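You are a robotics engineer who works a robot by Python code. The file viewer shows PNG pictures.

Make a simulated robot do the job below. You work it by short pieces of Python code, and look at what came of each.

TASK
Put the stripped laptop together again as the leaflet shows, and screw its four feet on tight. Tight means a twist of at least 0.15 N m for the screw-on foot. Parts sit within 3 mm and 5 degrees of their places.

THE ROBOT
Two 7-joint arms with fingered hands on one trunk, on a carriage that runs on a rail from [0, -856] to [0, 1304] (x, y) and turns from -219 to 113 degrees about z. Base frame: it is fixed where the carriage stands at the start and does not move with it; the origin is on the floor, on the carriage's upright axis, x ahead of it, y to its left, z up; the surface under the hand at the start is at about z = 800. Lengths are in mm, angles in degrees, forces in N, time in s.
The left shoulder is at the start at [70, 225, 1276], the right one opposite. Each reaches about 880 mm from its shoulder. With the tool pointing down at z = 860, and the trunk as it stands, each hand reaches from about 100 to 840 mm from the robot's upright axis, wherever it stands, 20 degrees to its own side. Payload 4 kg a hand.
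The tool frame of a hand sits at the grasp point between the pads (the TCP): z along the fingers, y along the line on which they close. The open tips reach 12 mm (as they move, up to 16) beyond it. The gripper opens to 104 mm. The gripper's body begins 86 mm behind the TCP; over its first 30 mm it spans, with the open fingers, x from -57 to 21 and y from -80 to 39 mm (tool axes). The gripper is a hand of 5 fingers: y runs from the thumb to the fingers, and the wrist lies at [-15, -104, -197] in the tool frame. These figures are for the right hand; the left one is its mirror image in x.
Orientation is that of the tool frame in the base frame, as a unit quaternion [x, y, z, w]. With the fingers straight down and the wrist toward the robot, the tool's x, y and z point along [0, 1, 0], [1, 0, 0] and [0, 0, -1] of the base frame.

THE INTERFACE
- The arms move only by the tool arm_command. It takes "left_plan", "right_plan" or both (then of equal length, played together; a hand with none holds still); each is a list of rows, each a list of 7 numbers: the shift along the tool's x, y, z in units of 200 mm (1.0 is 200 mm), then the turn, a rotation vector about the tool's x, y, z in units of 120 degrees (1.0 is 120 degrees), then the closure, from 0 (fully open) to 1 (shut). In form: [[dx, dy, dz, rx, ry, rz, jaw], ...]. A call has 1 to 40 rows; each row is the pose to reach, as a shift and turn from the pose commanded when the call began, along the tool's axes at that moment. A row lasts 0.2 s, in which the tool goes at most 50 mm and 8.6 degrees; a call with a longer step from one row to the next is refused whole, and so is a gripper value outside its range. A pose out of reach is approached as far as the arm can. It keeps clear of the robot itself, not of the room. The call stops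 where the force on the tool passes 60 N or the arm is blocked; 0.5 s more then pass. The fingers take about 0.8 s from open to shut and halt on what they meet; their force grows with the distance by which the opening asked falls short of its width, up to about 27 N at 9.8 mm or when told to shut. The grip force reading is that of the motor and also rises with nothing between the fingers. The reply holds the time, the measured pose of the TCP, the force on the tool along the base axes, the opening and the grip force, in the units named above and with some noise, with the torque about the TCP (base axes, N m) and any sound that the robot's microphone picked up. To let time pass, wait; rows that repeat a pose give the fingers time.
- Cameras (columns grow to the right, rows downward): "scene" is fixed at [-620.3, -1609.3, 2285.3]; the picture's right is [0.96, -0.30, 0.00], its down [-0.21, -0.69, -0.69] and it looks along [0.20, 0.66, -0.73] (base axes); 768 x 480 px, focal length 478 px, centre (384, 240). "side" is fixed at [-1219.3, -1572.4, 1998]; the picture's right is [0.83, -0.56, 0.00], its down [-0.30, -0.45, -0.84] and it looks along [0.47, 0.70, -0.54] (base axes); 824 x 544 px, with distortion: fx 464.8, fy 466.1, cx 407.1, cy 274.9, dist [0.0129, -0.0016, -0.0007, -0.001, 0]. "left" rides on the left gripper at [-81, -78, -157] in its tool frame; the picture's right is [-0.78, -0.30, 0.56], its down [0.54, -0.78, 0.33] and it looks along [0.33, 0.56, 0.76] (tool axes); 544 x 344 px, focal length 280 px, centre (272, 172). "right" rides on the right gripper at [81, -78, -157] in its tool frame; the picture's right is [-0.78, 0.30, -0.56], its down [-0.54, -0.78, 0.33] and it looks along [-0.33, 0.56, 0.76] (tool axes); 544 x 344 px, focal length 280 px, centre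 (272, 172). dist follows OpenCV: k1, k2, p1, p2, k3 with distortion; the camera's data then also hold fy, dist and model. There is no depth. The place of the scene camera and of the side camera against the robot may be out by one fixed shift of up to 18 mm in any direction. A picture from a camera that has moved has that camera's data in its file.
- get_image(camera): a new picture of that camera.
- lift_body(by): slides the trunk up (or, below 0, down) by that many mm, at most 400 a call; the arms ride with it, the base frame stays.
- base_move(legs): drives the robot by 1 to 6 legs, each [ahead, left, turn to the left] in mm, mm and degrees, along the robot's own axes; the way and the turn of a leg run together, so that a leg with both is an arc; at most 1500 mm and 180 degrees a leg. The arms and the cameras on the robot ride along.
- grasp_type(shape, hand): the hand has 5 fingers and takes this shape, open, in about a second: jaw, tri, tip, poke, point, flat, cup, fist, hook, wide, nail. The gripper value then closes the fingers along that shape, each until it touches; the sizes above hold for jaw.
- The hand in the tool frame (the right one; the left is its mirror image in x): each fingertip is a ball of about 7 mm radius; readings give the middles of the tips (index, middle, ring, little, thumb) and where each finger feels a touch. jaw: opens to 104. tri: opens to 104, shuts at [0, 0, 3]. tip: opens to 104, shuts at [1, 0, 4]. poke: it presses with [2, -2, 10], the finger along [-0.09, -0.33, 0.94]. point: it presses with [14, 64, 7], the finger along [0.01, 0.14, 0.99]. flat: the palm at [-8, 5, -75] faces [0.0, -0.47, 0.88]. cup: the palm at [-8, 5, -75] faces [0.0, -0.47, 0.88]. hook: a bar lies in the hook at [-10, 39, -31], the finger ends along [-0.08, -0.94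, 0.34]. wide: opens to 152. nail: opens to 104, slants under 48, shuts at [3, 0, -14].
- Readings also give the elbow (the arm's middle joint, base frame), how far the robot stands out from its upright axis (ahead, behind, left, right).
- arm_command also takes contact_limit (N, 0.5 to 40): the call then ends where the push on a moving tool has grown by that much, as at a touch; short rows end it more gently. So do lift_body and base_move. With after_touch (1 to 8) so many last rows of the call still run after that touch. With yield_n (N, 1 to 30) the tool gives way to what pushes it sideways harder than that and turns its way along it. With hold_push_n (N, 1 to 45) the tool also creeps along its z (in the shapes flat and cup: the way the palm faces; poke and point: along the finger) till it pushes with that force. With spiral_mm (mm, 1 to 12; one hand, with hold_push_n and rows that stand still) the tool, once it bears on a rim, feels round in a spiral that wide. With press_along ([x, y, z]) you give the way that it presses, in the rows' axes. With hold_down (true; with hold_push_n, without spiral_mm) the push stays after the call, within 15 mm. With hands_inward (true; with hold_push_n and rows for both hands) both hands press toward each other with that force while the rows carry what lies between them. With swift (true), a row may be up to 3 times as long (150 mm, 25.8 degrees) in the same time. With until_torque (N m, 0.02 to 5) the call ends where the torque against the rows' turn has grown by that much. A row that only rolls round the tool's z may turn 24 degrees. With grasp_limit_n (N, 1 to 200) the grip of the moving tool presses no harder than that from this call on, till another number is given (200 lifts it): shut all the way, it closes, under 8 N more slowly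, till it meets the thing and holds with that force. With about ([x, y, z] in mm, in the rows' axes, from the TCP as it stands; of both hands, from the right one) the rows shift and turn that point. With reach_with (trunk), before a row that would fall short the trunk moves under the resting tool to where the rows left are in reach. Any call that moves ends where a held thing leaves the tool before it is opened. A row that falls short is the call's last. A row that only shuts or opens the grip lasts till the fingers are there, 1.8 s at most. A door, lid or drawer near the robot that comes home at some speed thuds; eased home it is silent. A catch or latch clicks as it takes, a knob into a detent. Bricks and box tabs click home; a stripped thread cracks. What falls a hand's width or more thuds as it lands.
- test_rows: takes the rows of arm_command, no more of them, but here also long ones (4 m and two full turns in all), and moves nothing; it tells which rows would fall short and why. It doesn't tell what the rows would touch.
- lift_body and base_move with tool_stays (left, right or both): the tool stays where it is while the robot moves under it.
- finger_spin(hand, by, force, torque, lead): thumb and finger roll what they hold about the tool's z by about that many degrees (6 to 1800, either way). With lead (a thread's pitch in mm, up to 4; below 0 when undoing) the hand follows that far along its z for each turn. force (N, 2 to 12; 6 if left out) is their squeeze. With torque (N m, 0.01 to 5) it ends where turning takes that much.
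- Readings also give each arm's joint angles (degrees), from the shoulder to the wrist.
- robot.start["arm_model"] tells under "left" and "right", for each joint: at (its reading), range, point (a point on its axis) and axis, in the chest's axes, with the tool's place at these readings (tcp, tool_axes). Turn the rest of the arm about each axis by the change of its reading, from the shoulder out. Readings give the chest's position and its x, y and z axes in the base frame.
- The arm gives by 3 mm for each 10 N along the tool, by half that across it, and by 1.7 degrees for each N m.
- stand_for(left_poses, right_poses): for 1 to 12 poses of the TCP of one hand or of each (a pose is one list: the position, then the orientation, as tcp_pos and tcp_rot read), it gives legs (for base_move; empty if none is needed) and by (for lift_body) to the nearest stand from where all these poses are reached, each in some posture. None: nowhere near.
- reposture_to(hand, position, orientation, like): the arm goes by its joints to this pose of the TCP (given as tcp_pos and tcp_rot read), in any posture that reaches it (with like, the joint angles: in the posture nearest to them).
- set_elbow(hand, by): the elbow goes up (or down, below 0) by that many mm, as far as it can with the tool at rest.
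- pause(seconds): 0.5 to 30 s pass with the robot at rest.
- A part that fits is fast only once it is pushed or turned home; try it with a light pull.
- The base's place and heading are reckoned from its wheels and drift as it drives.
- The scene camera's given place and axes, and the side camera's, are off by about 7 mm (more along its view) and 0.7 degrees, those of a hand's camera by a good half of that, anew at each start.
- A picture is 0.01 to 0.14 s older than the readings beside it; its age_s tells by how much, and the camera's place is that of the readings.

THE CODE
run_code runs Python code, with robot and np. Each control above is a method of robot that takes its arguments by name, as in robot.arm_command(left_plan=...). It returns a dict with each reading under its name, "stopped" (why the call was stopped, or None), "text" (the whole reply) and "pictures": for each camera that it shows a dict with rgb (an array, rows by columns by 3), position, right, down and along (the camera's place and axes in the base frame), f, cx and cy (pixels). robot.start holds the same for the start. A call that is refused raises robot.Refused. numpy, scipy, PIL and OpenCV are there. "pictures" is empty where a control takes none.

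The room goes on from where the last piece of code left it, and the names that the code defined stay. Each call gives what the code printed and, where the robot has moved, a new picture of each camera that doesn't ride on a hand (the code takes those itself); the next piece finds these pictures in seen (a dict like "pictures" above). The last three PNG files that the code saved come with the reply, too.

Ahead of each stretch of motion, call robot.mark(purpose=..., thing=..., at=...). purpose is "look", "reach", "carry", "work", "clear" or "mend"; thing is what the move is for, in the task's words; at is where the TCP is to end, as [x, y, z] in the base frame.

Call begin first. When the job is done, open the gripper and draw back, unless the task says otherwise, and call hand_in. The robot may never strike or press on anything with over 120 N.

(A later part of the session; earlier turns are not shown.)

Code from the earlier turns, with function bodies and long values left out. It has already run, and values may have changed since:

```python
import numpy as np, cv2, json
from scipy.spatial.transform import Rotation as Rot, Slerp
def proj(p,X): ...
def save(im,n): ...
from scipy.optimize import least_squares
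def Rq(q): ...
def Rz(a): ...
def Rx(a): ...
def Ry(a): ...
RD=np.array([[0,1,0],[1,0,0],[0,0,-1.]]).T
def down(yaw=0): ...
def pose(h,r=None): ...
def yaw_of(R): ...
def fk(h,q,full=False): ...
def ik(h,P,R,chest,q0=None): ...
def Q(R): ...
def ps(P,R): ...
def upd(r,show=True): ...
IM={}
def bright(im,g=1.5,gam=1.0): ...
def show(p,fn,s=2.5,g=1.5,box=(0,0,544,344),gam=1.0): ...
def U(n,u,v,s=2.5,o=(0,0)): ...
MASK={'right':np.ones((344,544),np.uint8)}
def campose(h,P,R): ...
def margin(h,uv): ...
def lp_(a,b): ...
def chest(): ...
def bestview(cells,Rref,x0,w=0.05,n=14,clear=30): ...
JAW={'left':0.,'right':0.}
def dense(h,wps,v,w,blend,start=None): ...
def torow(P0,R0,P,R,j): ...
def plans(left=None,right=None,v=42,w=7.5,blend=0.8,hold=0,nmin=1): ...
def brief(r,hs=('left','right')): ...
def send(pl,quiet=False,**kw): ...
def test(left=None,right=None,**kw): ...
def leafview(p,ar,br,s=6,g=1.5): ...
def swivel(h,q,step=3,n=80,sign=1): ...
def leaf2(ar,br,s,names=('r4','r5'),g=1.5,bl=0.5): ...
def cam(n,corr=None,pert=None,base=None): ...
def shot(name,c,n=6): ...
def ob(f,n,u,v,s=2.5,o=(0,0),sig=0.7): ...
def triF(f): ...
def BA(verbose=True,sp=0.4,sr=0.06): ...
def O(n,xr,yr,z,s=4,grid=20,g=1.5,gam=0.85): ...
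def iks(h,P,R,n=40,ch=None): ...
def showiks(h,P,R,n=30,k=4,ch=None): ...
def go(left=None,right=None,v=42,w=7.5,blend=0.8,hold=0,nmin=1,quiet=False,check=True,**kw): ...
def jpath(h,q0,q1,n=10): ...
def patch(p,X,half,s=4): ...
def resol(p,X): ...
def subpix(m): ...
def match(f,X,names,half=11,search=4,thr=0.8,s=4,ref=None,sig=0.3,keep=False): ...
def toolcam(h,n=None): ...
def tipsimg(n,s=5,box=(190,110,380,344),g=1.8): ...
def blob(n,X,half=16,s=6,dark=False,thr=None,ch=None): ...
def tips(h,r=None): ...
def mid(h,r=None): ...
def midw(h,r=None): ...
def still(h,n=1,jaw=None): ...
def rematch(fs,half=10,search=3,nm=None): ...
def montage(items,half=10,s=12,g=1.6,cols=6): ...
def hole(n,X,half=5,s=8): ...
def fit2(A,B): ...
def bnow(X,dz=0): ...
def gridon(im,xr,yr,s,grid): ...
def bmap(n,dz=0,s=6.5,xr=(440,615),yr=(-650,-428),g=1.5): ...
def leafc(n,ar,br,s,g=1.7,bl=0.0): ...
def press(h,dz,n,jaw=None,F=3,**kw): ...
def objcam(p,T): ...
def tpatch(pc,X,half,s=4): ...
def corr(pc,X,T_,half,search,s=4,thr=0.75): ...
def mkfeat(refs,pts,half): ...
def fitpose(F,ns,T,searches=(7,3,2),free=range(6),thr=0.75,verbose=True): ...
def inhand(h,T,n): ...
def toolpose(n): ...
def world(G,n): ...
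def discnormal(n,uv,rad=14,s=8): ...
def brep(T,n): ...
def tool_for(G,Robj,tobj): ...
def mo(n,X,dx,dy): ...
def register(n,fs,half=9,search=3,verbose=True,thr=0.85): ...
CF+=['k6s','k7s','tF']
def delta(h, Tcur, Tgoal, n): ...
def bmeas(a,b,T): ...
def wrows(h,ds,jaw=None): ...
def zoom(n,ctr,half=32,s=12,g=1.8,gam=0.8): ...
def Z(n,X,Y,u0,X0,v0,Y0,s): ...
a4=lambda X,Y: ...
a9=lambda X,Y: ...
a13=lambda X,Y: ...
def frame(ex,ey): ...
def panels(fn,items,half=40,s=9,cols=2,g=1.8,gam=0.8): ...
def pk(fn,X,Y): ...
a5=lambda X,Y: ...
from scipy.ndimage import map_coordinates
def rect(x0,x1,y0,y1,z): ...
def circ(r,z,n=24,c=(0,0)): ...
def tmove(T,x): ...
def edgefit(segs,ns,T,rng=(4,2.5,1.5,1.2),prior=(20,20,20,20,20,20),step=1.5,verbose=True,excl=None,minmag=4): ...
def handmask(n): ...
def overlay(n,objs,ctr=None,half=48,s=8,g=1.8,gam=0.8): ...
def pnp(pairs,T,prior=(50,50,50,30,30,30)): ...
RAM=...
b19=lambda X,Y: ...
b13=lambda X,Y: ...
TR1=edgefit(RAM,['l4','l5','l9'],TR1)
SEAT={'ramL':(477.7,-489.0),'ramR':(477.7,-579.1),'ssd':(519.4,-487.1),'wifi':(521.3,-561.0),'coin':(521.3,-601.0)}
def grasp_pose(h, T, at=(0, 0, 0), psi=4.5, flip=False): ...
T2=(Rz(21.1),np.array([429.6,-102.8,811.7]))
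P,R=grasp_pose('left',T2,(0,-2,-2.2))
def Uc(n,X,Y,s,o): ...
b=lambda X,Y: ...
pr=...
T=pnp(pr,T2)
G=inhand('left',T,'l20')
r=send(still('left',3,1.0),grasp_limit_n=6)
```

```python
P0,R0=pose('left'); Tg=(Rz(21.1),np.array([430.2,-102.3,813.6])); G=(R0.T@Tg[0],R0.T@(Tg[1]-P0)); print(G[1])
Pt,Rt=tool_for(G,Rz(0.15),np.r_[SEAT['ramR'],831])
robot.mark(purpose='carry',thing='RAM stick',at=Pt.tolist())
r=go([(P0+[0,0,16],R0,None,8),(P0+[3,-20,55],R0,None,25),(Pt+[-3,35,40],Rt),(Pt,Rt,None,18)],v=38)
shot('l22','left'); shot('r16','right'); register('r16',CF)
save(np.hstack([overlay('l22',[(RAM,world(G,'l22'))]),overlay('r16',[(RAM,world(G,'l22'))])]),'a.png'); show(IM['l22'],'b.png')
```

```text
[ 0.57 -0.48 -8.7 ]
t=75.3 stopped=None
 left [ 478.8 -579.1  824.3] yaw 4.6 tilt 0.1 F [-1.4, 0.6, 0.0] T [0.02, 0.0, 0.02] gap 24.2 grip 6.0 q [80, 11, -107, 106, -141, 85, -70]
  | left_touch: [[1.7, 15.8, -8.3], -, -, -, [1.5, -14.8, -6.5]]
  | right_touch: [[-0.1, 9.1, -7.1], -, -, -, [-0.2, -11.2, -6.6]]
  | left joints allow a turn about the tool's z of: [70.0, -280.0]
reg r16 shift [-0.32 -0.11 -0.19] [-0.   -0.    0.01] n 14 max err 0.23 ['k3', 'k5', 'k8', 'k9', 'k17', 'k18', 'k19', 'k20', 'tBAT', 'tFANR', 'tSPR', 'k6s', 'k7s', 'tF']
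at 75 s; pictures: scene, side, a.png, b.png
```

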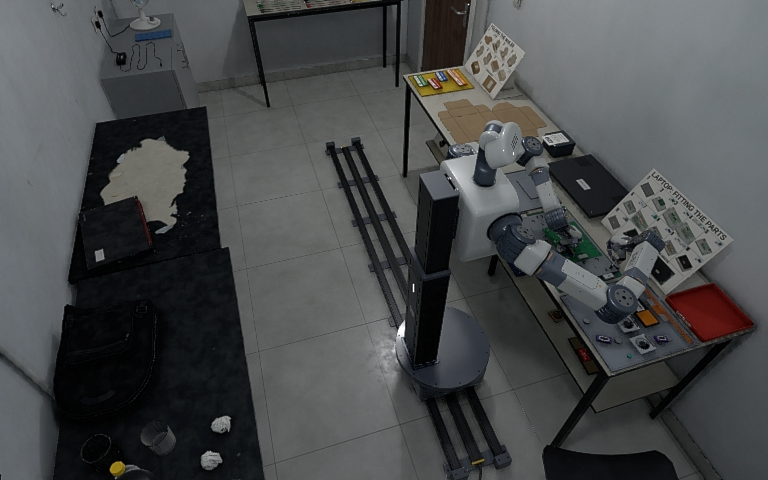

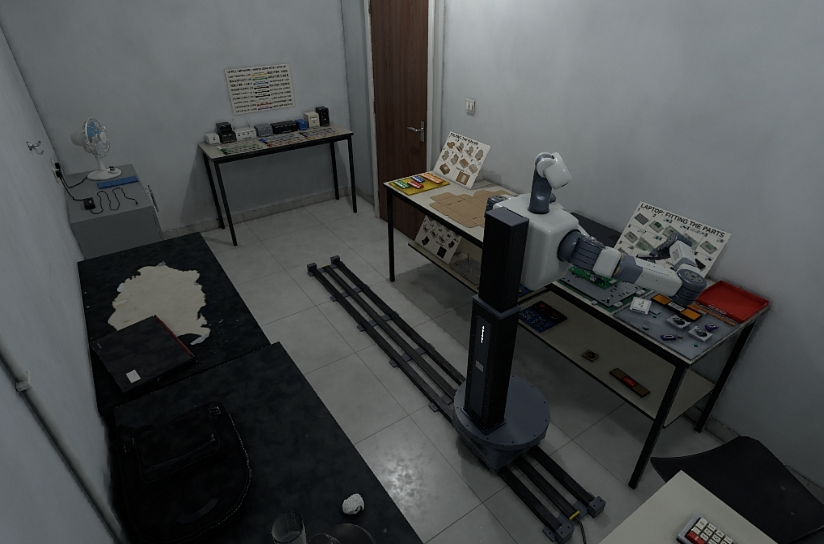

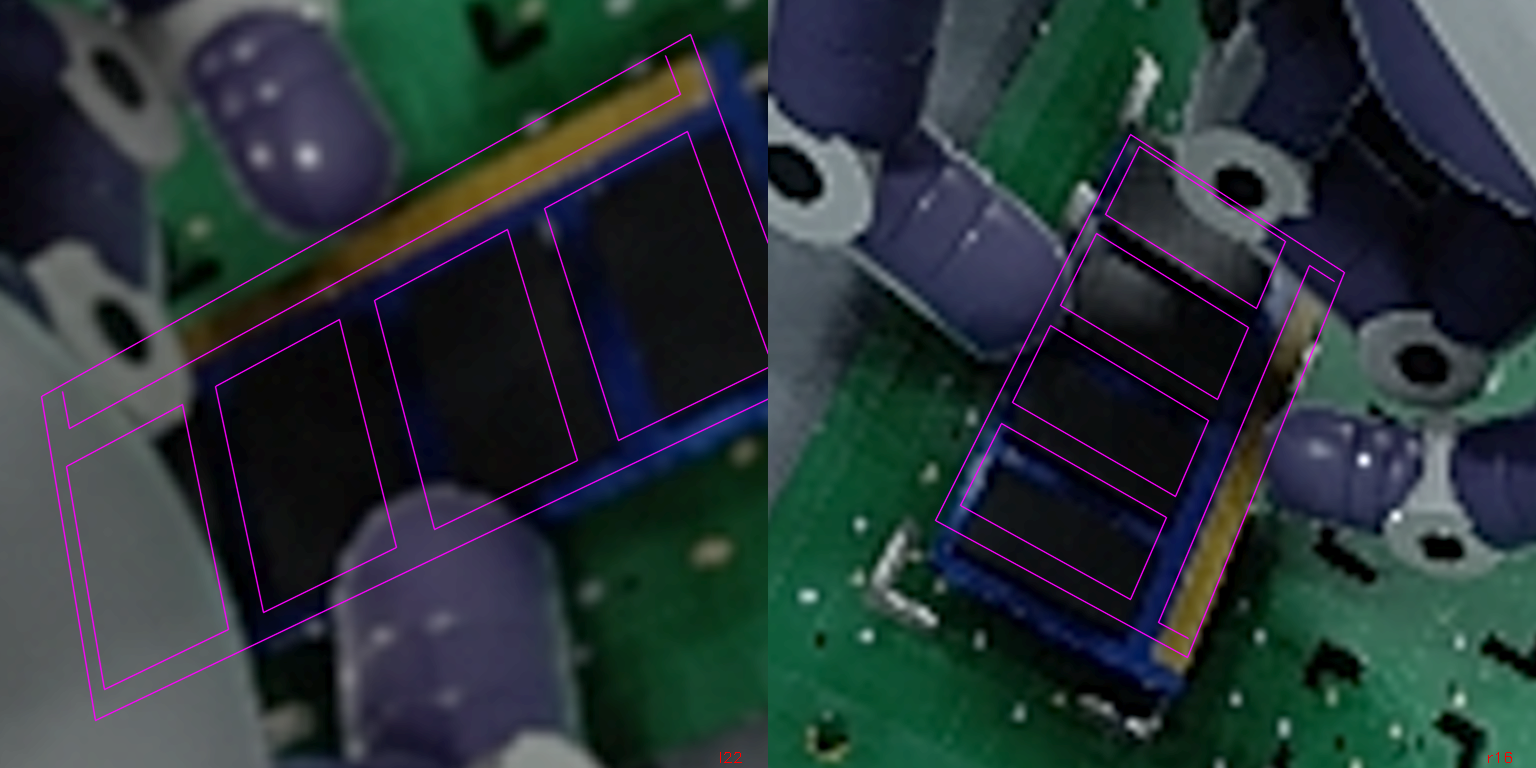

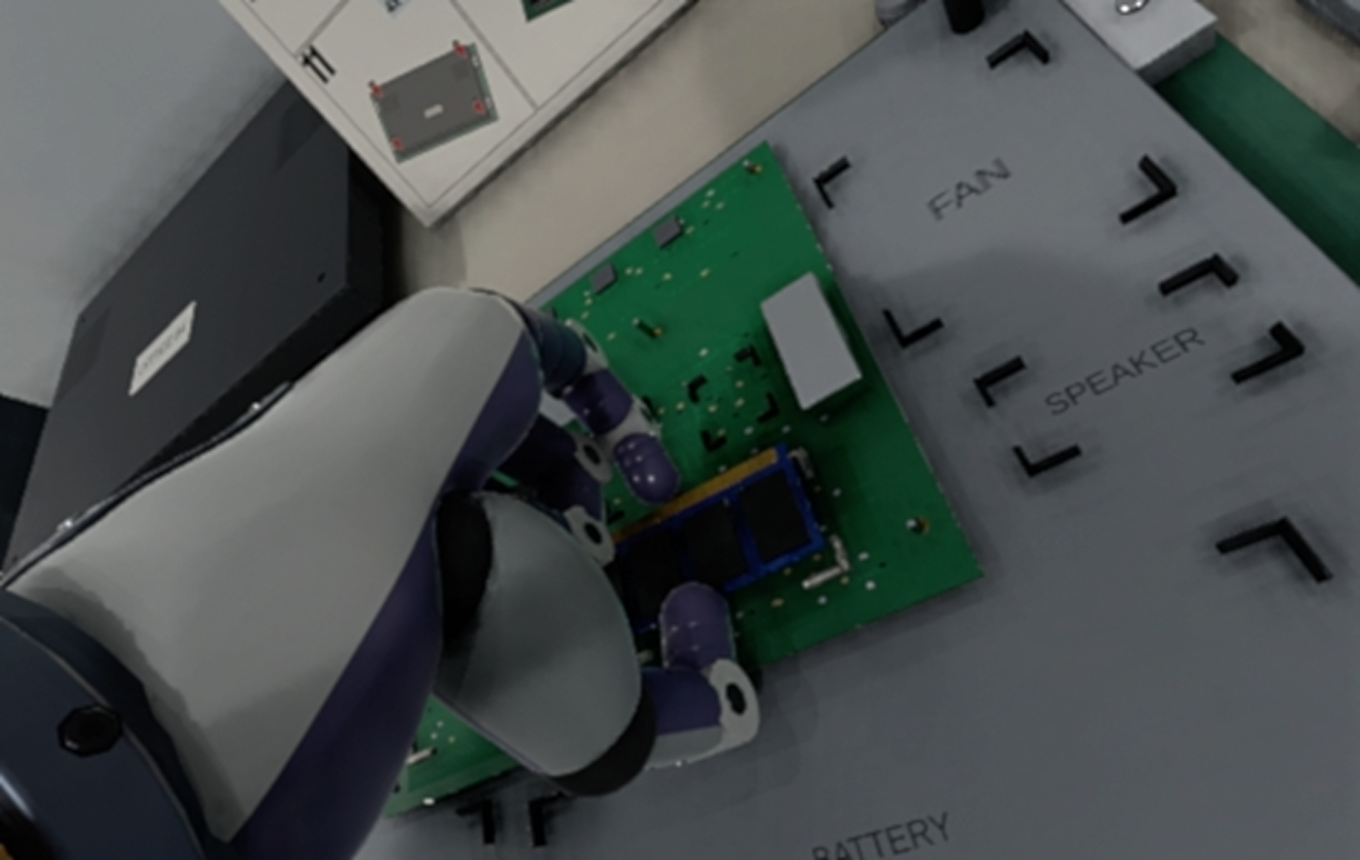

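```python
class Model:
    # boxes: (x0,x1,y0,y1,z0,z1,mode) mode s: outline only, b: outline and top edges, t: top edges only; cyl: (r,z0,z1,mode)
    def __init__(s,boxes=(),lines=(),cyls=()): s.boxes=list(boxes); s.lines=list(lines); s.cyls=list(cyls)
    def segs(s,c):
        out=list(s.lines)
        for x0,x1,y0,y1,z0,z1,mode in s.boxes:
            for a,b,vis in (((x0,y0),(x1,y0),c[1]<y0),((x1,y0),(x1,y1),c[0]>x1),((x1,y1),(x0,y1),c[1]>y1),((x0,y1),(x0,y0),c[0]<x0)):
                if vis and mode!='t': out.append((a+(z0,),b+(z0,)))
                if not vis or mode in 'bt': out.append((a+(z1,),b+(z1,)))
        for r,z0,z1,mode in s.cyls:
            for a,b in circ(r,0,28):
                m=(np.array(a)+b)[:2]/2; vis=(c[:2]-m)@m>0
                if vis and mode!='t': out.append((a[:2]+(z0,),b[:2]+(z0,)))
                if not vis or mode in 'bt': out.append((a[:2]+(z1,),b[:2]+(z1,)))
        return out
def msegs(M,n,T): return M.segs(T[0].T@(cam(n)['position']-T[1])) if isinstance(M,Model) else M
def samples(segs,step):
    pts=[];dirs=[]
    for a,b in segs:
        a=np.array(a,float); b=np.array(b,float); L=np.linalg.norm(b-a); k=max(1,int((L-2)/step))
        for s_ in ((np.arange(k)+.5)/k*(L-2)+1 if L>4 else [L/2]): pts.append(a+(b-a)*s_/L); dirs.append((b-a)/L)
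    return np.array(pts),np.array(dirs)
def edgefit(M,ns,T,rng=(4,2.5,1.5,1.2),prior=(20,20,20,20,20,20),step=1.5,verbose=True,excl=None,minmag=4):
    x=np.zeros(6); T0=T
    for r_ in rng:
        Tc=tmove(T0,x); G=[]
        for n in ns:
            pts,dirs=samples(msegs(M,n,Tc),step)
            c=cam(n); W=pts@Tc[0].T+Tc[1]; uv=proj(c,W); d=proj(c,W+dirs@Tc[0].T*.5)-uv; d/=np.linalg.norm(d,axis=1,keepdims=True); nn=np.c_[-d[:,1],d[:,0]]
            ok=(uv[:,0]>2)&(uv[:,0]<c['rgb'].shape[1]-3)&(uv[:,1]>2)&(uv[:,1]<c['rgb'].shape[0]-3)
            if c['cam'] in MASK: ok&=~handmask(n)[np.clip(uv[:,1].astype(int),0,343),np.clip(uv[:,0].astype(int),0,543)]
            if excl: ok&=~excl(n,uv)
            ss=np.arange(-r_-1,r_+1.01,0.25); im=c['rgb'].astype(np.float32); prof=0
            for o in (-0.8,0,0.8):
                S_=uv[:,None]+o*d[:,None]+ss[None,:,None]*nn[:,None]; prof=prof+np.stack([map_coordinates(im[...,k],[S_[...,1],S_[...,0]],order=1) for k in range(3)],-1)/3
            gm=np.linalg.norm(prof[:,6:]-prof[:,:-6],axis=-1); sm=ss[3:-3]; gw=gm*np.exp(-.5*(sm/(r_*1.2))**2); i=gw.argmax(1); ok&=(i>0)&(i<len(sm)-1)&(gm.max(1)>minmag); i=np.clip(i,1,len(sm)-2); ar=np.arange(len(i))
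            a_,b_,c_=gm[ar,i-1],gm[ar,i],gm[ar,i+1]; off=sm[i]+0.25*np.clip((a_-c_)/(2*(a_-2*b_+c_)-1e-9),-1,1)
            G.append((c,pts[ok],nn[ok],(uv+off[:,None]*nn)[ok]))
        def res(x):
            R,t=tmove(T0,x); e=np.concatenate([((proj(c,p@R.T+t)-q)*nn).sum(1) for c,p,nn,q in G]); sc_=max(0.35,r_/4)
            return np.r_[np.sign(e)*sc_*np.sqrt(np.log1p((e/sc_)**2))/0.8,x/np.array(prior)]
        s=least_squares(res,x); x=s.x
    T=tmove(T0,x)
    if verbose: print('edgefit',[(c['name'],len(p)) for c,p,_,_ in G],'med %.2f'%np.median(np.abs(s.fun[:-6])*.8),'t',T[1],'rpy',Rot.from_matrix(T[0]).as_euler('xyz',degrees=True))
    return T
def ov(fn,ns,objs,ctr=None,half=48,s=8,g=2.0,gam=0.7):
    save(np.hstack([overlay(n,[(msegs(M,n,T),T) for M,T in objs],ctr,half,s,g,gam) for n in ns]),fn+'.png')
RAM=Model([(-15,15,-34.8,34.8,-1.1,0,'s')]+[(-13,6.8,cy-6.4,cy+6.4,0,1.3,'s') for cy in (-25.5,-8.5,8.5,25.5)],[((10.6,-32.3,0),(10.6,32.3,0)),((10.6,-32.3,0),(14.3,-32.3,0)),((10.6,32.3,0),(14.3,32.3,0))])
register('l22',CF,thr=0.8)
def Ov(n,ctr,X,Y,half=48,s=8):
    c_=proj(cam(n),np.array(ctr,float)); W=2*half*s; return (cam(n),int(round(c_[0]-half))+(X%W+.5)/s-.5,int(round(c_[1]-half))+(Y+.5)/s-.5)
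Tw=world(G,'l22'); T=(Tw[0],Tw[1]+[0,-3.5,-1])
T=edgefit(RAM,['l22','r16'],T,rng=(5,4,2.5,1.5,1.2),prior=(5,5,2,4,4,4))
ov('a',['l22','r16'],[(RAM,T)],T[1]+[0,-10,0])
```

```text
reg l22 shift [ 0.36  0.33 -0.67] [-0.02 -0.01  0.01] n 11 max err 0.71 ['k6', 'k8', 'k9', 'k17', 'k18', 'k19', 'tFANR', 'tSPR', 'k6s', 'k7s', 'tF']
edgefit [('l22', 156), ('r16', 259)] med 0.32 t [ 478.51 -580.12  832.53] rpy [7.17 1.28 2.77]
at 75 s; pictures: a.png
```

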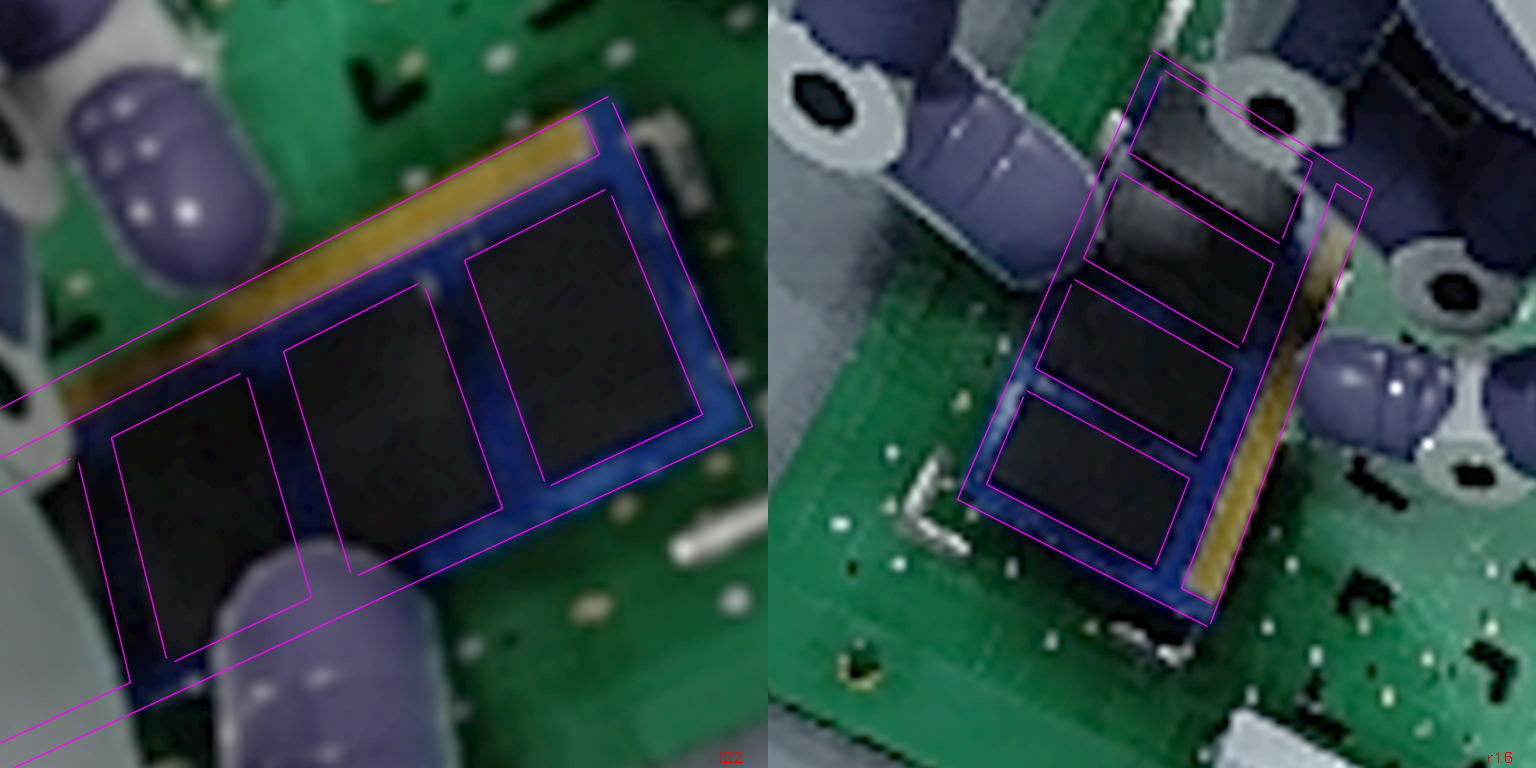

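```python
def E(r,p,y): return Rot.from_euler('xyz',[r,p,y],degrees=True).as_matrix()
goal=(E(1.5,-5,0.15),np.array([477.5,-579.1,825.5]))
Pn,Rn=delta('left',T,goal,'l22')
robot.mark(purpose='carry',thing='RAM stick',at=Pn.tolist())
r=go([(Pn,Rn)],v=5,w=3.5,blend=0.5)
shot('l23','left'); shot('r17','right'); register('r17',CF); register('l23',CF,thr=0.8)
T=edgefit(RAM,['l23','r17'],goal,rng=(4,2.5,1.5,1.2),prior=(5,5,2,4,4,4))
def seatm(k,hx,hy,z=820.8): return (rect(-hx,hx,-hy,hy,0),(Rz(0.15),np.r_[SEAT[k],z]))
ov('a',['l23','r17'],[(RAM,T),seatm('ramR',15.75,35.6)],T[1]+[0,-14,0])
```

```text
t=76.6 stopped=None
 left [ 478.5 -579.4  817.9] yaw 2.3 tilt 8.6 F [-0.7, -0.2, -0.6] T [-0.02, 0.02, -0.05] gap 23.8 grip 6.9 q [78, 14, -111, 111, -154, 82, -64]
  | left_touch: [[0.9, 13.8, -8.0], -, -, -, [0.3, -15.8, -6.8]]
  | right_touch: [[0.1, 9.5, -6.7], -, -, -, [-0.1, -11.2, -7.1]]
  | left joints allow a turn about the tool's z of: [110.0, -310.0]
reg r17 shift [-0.31 -0.19 -0.12] [-0.01  0.01  0.02] n 14 max err 0.33 ['k3', 'k5', 'k8', 'k9', 'k17', 'k18', 'k19', 'k20', 'tBAT', 'tFANL', 'tFANR', 'k6s', 'k7s', 'tF']
reg l23 shift [-0.88 -0.48  0.  ] [ 0.   -0.01  0.01] n 11 max err 0.90 ['k6', 'k8', 'k9', 'k17', 'k18', 'k19', 'k20', 'tFANR', 'k6s', 'k7s', 'tF']
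edgefit [('l23', 177), ('r17', 261)] med 0.29 t [ 477.49 -580.41  825.39] rpy [ 1.02 -4.84  1.1 ]
at 77 s; pictures: scene, side, a.png
```

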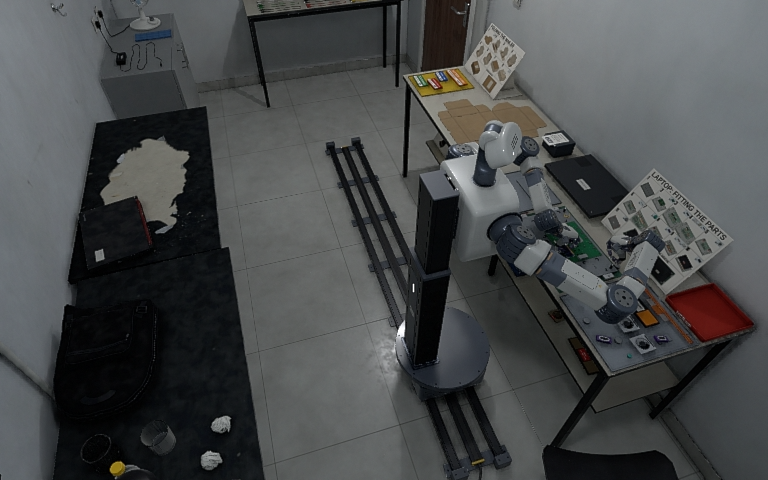

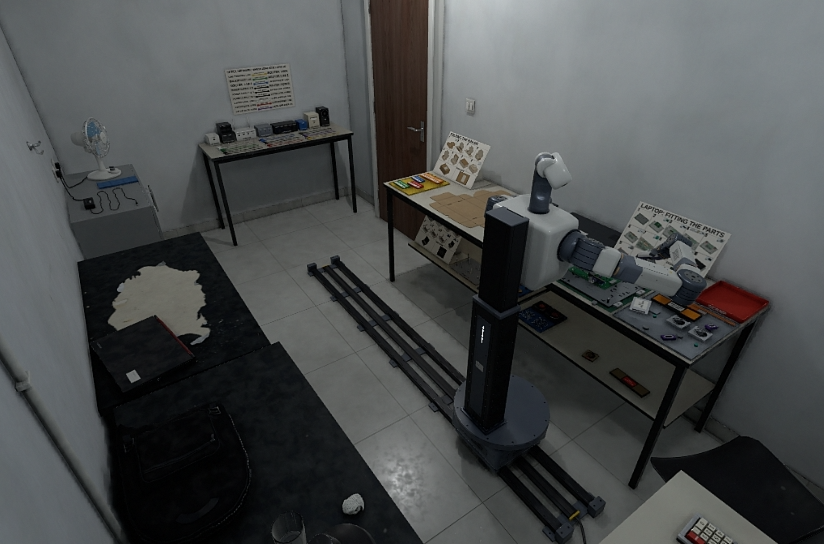

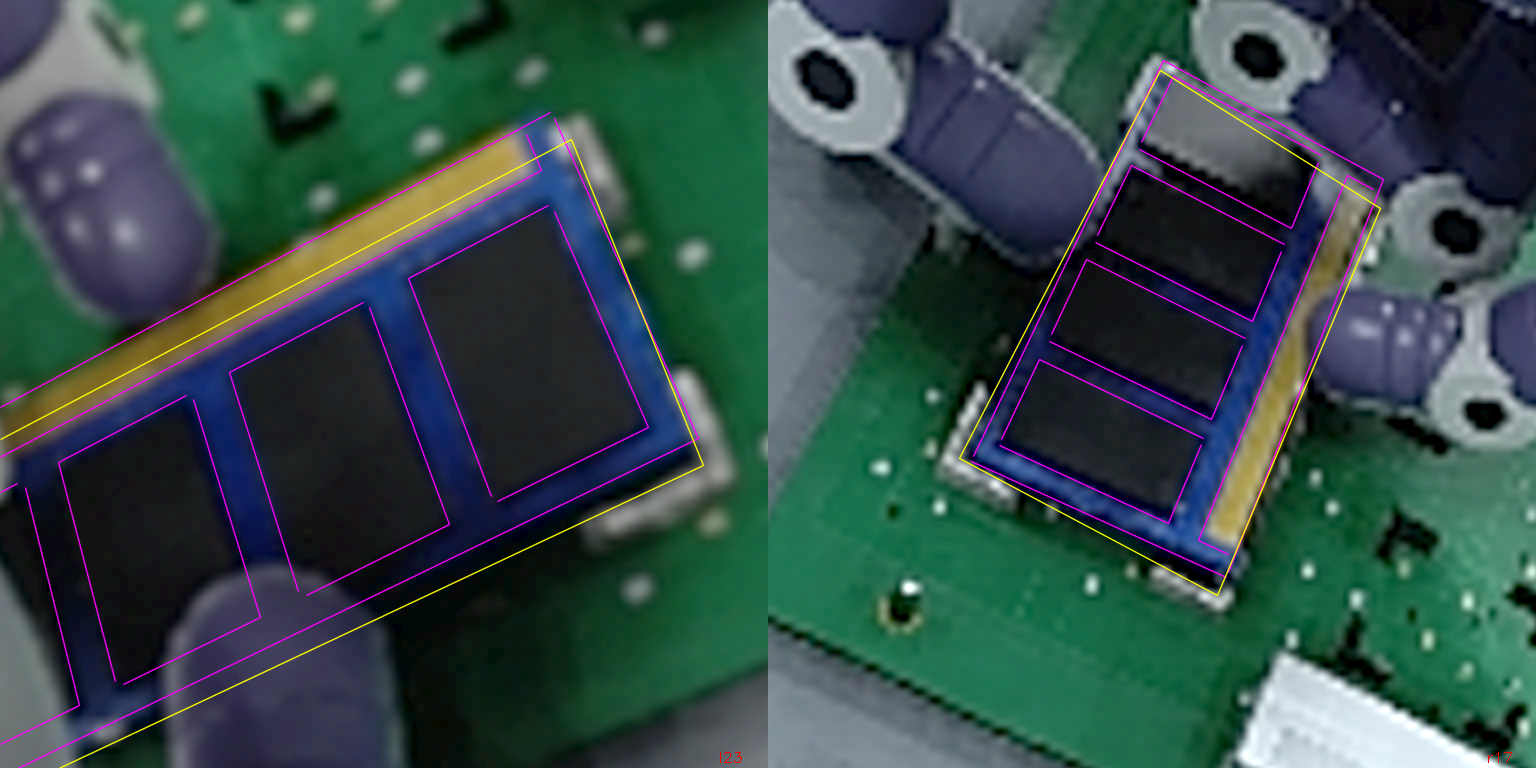

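```python
def settle(h,T,goal,n,depth=2.5,step=0.8,limit=2.0,first=2):
    # first rows: correct sideways and turn; then straight down to the touch
    side=(goal[0],np.r_[goal[1][:2],T[1][2]-0.3]); Pn,Rn=delta(h,T,side,n); P0,R0=pose(h)
    rows=[torow(P0,R0,Pn,Rn,JAW[h])]*(first-1)+[torow(P0,R0,Pn-[0,0,z],Rn,JAW[h]) for z in np.arange(step,T[1][2]-goal[1][2]+depth,step)]
    return send({h+'_plan':rows},contact_limit=limit)
robot.mark(purpose='carry',thing='RAM stick',at=[478.5,-578.3,813.5])
r=settle('left',T,(E(1.0,-5,0.2),np.array([477.5,-579.2,821.2])),'l23')
shot('l24','left'); shot('r18','right'); register('r18',CF,verbose=False); register('l24',CF,thr=0.8,verbose=False)
T=edgefit(RAM,['l24','r18'],(E(1.0,-5,0.2),np.array([477.5,-579.2,821.5])),rng=(3,2,1.5,1.2),prior=(5,5,2,4,4,4))
ov('a',['l24','r18'],[(RAM,T),seatm('ramR',15.75,35.6)],T[1]+[0,-14,0])
```

```text
t=79.0 stopped=stopped in row 9 (left hand): the force on the tool changed by as much as was asked; the commanded pose now lies on the row's line, as far along as the tool got
 left [ 478.1 -578.5  812.1] yaw 1.1 tilt 8.5 F [-0.2, -0.2, 0.3] T [-0.01, 0.01, 0.02] gap 23.7 grip 5.8 q [78, 14, -111, 111, -154, 81, -65]
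  | left_touch: [[1.5, 14.6, -8.6], -, -, -, [0.6, -14.9, -7.4]]
  | right_touch: [[-0.2, 8.6, -7.0], -, -, -, [0.6, -11.0, -6.9]]
  | left joints allow a turn about the tool's z of: [110.0, -310.0]
  | stopped in row 9 (left hand): the force on the tool changed by as much as was asked; the commanded pose now lies on the row's line, as far along as the tool got
edgefit [('l24', 167), ('r18', 283)] med 0.29 t [ 477.79 -578.93  820.52] rpy [ 1.27 -2.2  -0.02]
at 79 s; pictures: scene, side, a.png
```

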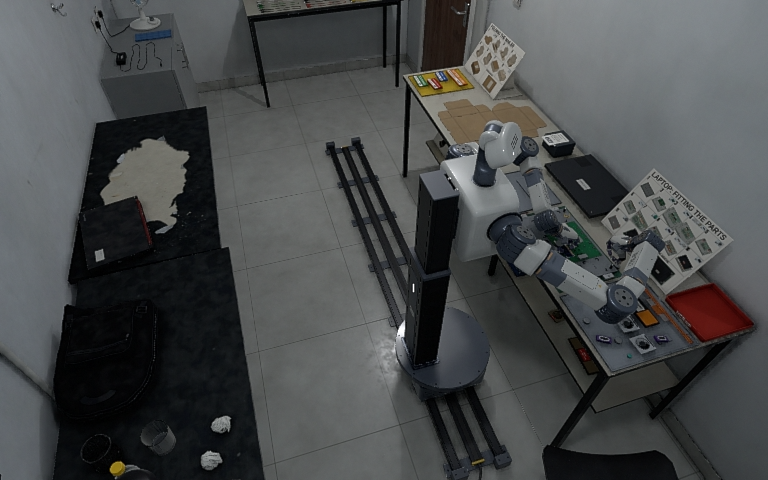

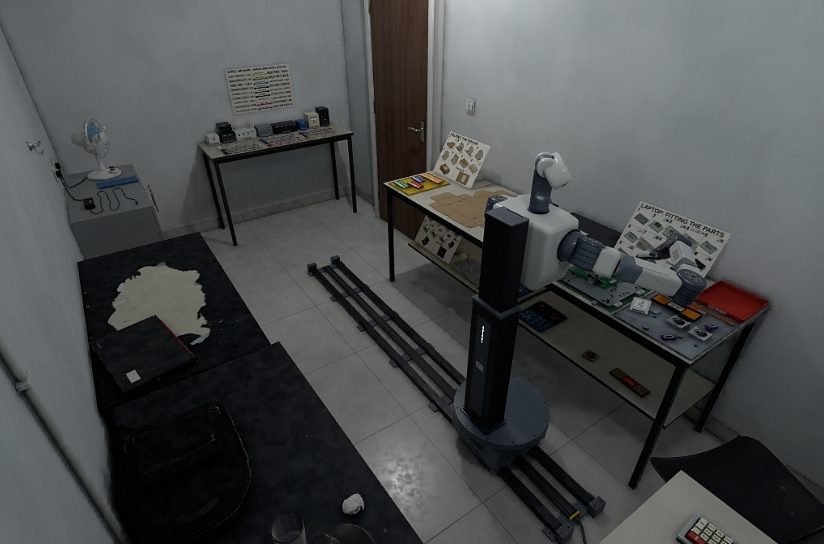

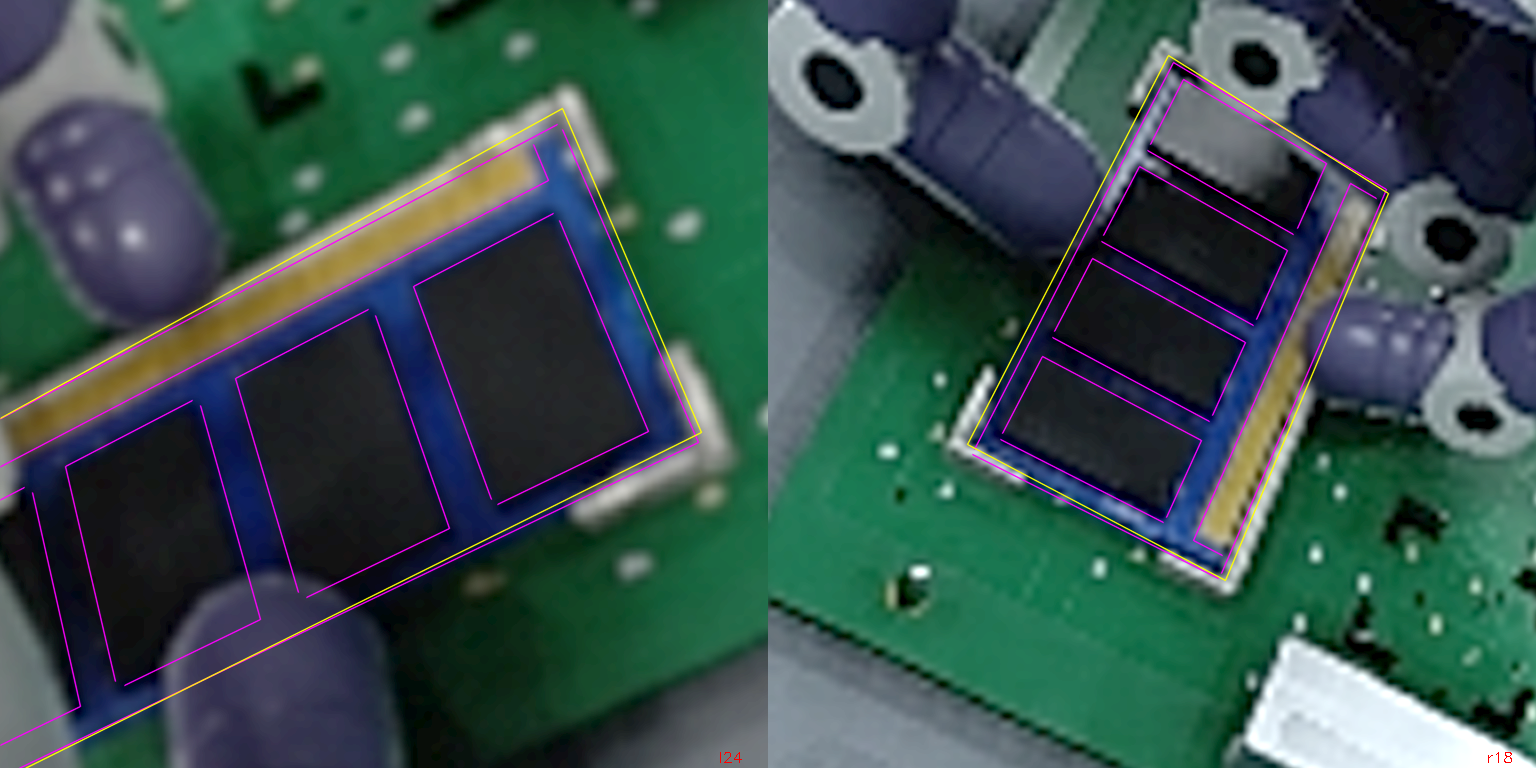

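```python
robot.mark(purpose='clear',thing='RAM stick',at=[478,-570,850])
r=send(wrows('left',[[0,0,0.2]],0.70),quiet=True)
P,R=pose('left')
go([(P+[0,0,14],R,None,10),([476,-545,862],down(-5),0.61)])
shot('l25','left'); shot('r19','right'); register('r19',CF,verbose=False); register('l25',CF,thr=0.8,verbose=False)
T=edgefit(RAM,['l25','r19'],(Rz(0.15),np.array([477.7,-579.1,819])),rng=(3,2,1.5,1.2),prior=(5,5,2,4,4,4))
ov('a',['l25','r19'],[],T[1],g=1.7)
```

```text
t=81.3 stopped=None
 left [ 475.6 -545.8  861.7] yaw -4.9 tilt 0.5 F [0.1, -1.0, -0.5] T [-0.02, 0.02, -0.01] gap 40.5 grip 0.0 q [87, 20, -108, 116, -139, 79, -78]
  | right_touch: [[0.2, 9.1, -6.4], -, -, -, [0.3, -11.4, -7.0]]
  | left joints allow a turn about the tool's z of: [60.0, -290.0]
edgefit [('l25', 304), ('r19', 295)] med 0.33 t [ 477.69 -578.46  821.18] rpy [ 1.05 -5.53  0.1 ]
at 81 s; pictures: scene, side, a.png
```

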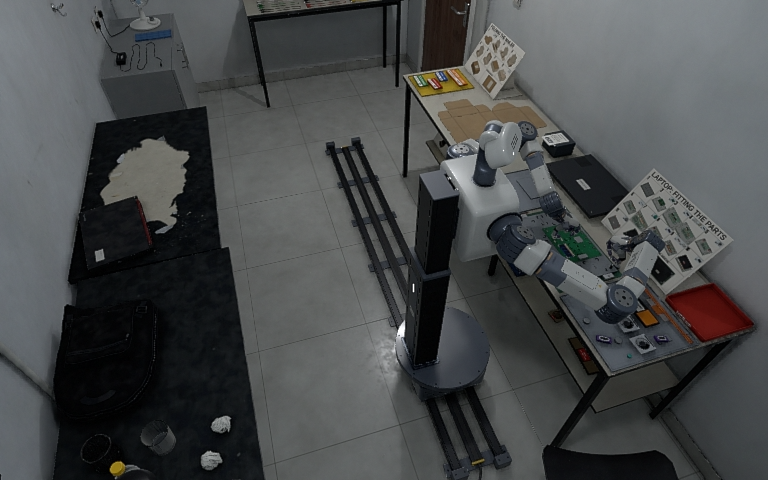

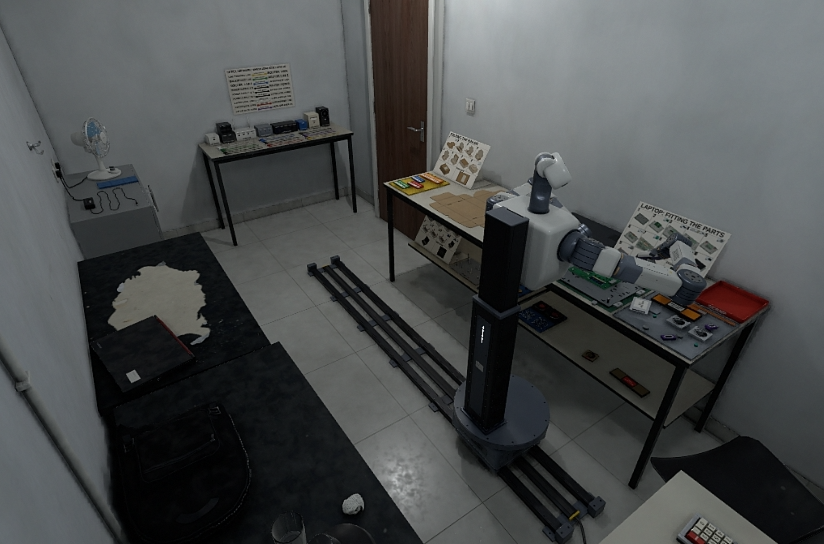

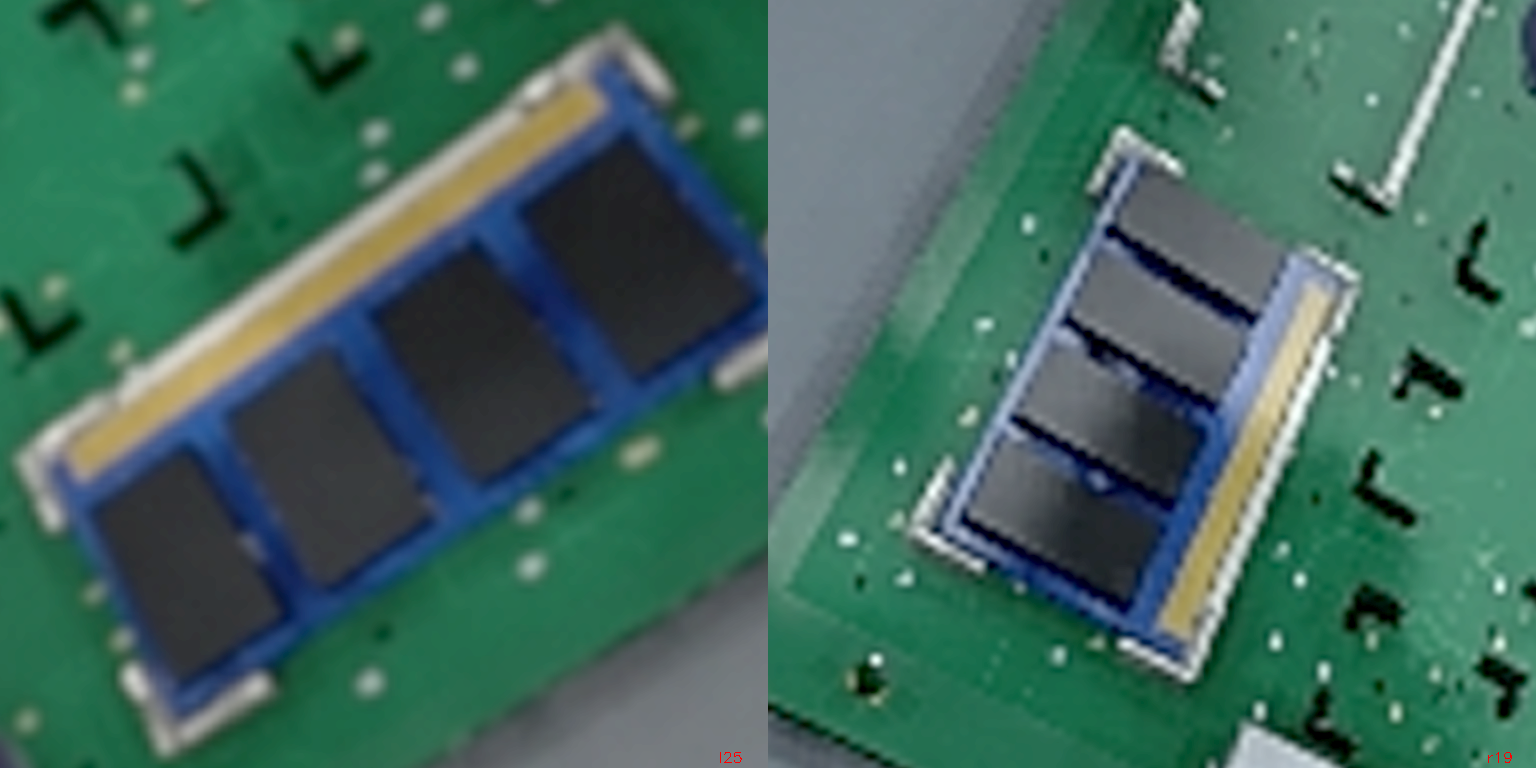

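```python
save(np.vstack([O(n,(455,502),(-625,-500),819,12,5,g=1.7,gam=0.7) for n in ['l25','r19']]),'a.png')
def prof(n,y0,y1,z,xs=np.arange(456,500,0.5)):
    ys=np.arange(y0,y1,0.5); G=np.stack(np.meshgrid(xs,ys,indexing='ij'),-1); G=np.concatenate([G,np.full(G.shape[:2]+(1,),z)],-1)
    uv=proj(cam(n),G).astype(np.float32); return xs,cv2.remap(IM[n]['rgb'],uv[...,0],uv[...,1],cv2.INTER_LINEAR).mean(1)
print(cam('l25')['position'],cam('r19')['position'])
```

```text
[ 390.96 -614.46 1020.99] [ 471.69 -788.22 1053.01]
at 81 s; pictures: a.png
```

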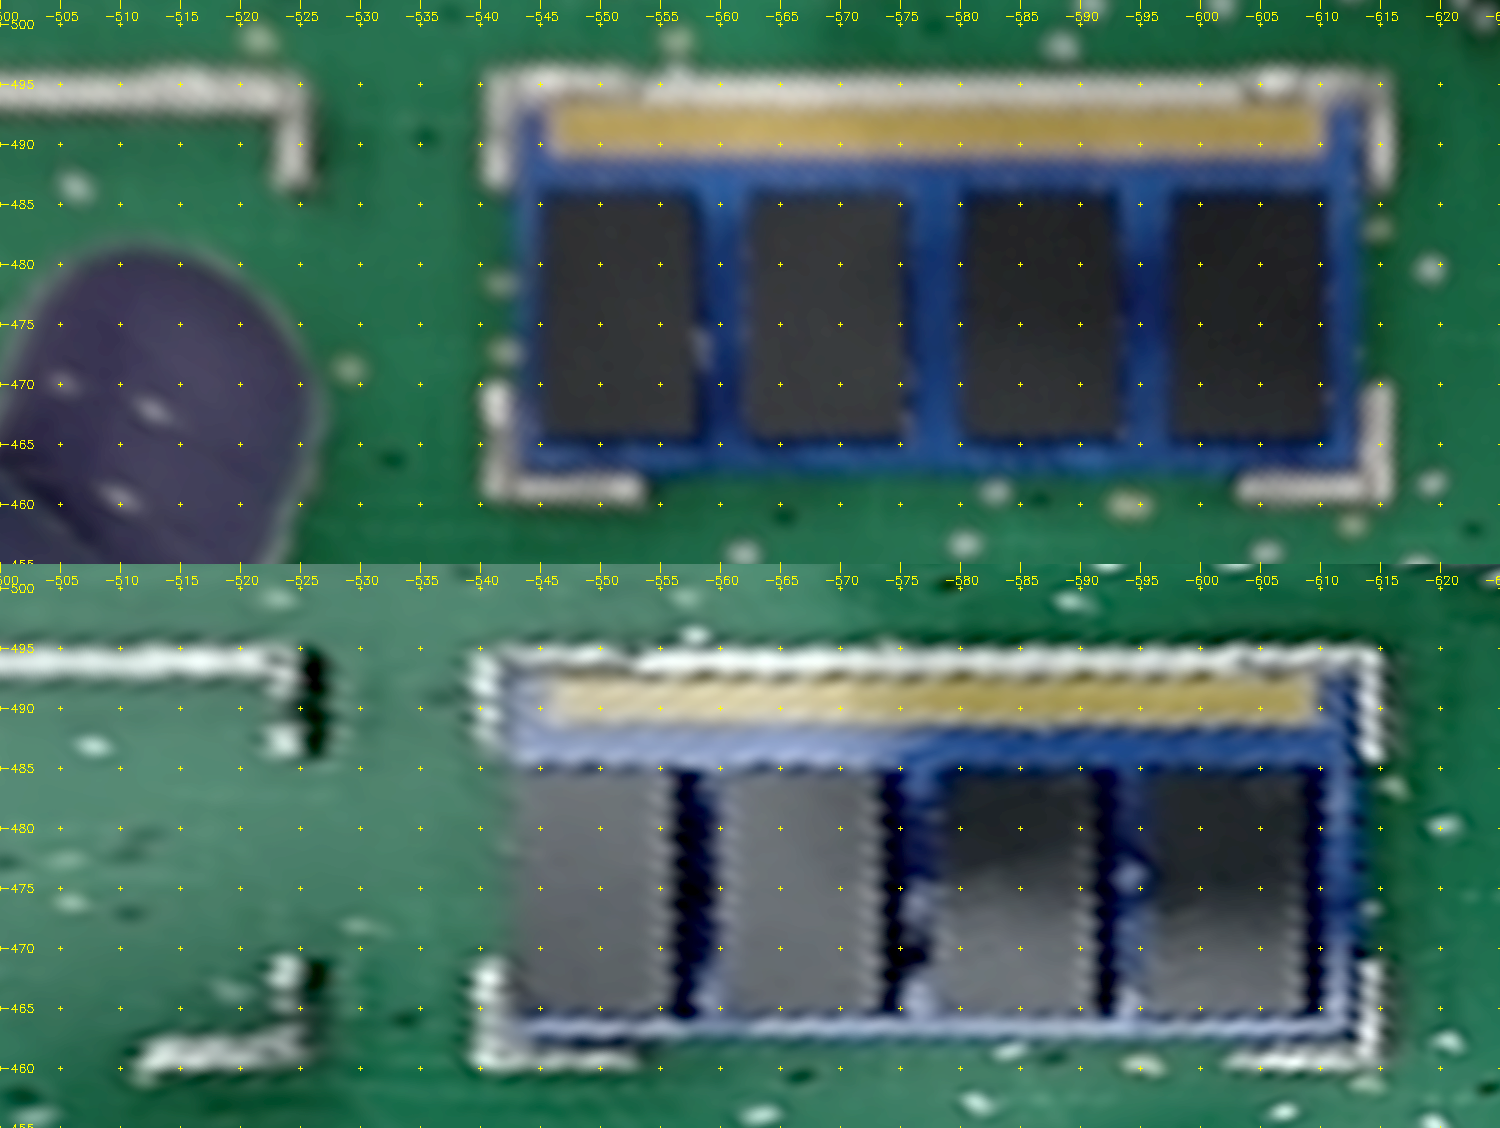

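```python
RAM=Model([(-15,15,-34.8,34.8,-1.5,0,'s')]+[(-13.2,7.3,cy-6.5,cy+6.5,0,2.0,'t') for cy in (-25.7,-8.6,8.6,25.7)],[((10.7,-32.3,0),(10.7,32.3,0)),((10.7,-32.3,0),(14.6,-32.3,0)),((10.7,32.3,0),(14.6,32.3,0))])
T=edgefit(RAM,['l25','r19'],(Rz(0.15),np.array([477.7,-579.1,819.3])),rng=(2,1.5,1.2),prior=(5,5,2,4,4,4))
TR1=edgefit(RAM,['l4','l5','l9'],TR1)
save(np.hstack([O(n,(335,635),(-310,-30),810.5,2.8,20,g=1.7) for n in ['l19','l18']]),'a.png')
```

```text
edgefit [('l25', 319), ('r19', 294)] med 0.21 t [ 477.74 -578.36  820.1 ] rpy [ 0.5  -0.29  0.08]
edgefit [('l4', 286), ('l5', 310), ('l9', 319)] med 0.29 t [419.07 -35.13 811.  ] rpy [   9.15  -12.96 -125.24]
at 81 s; pictures: a.png
```

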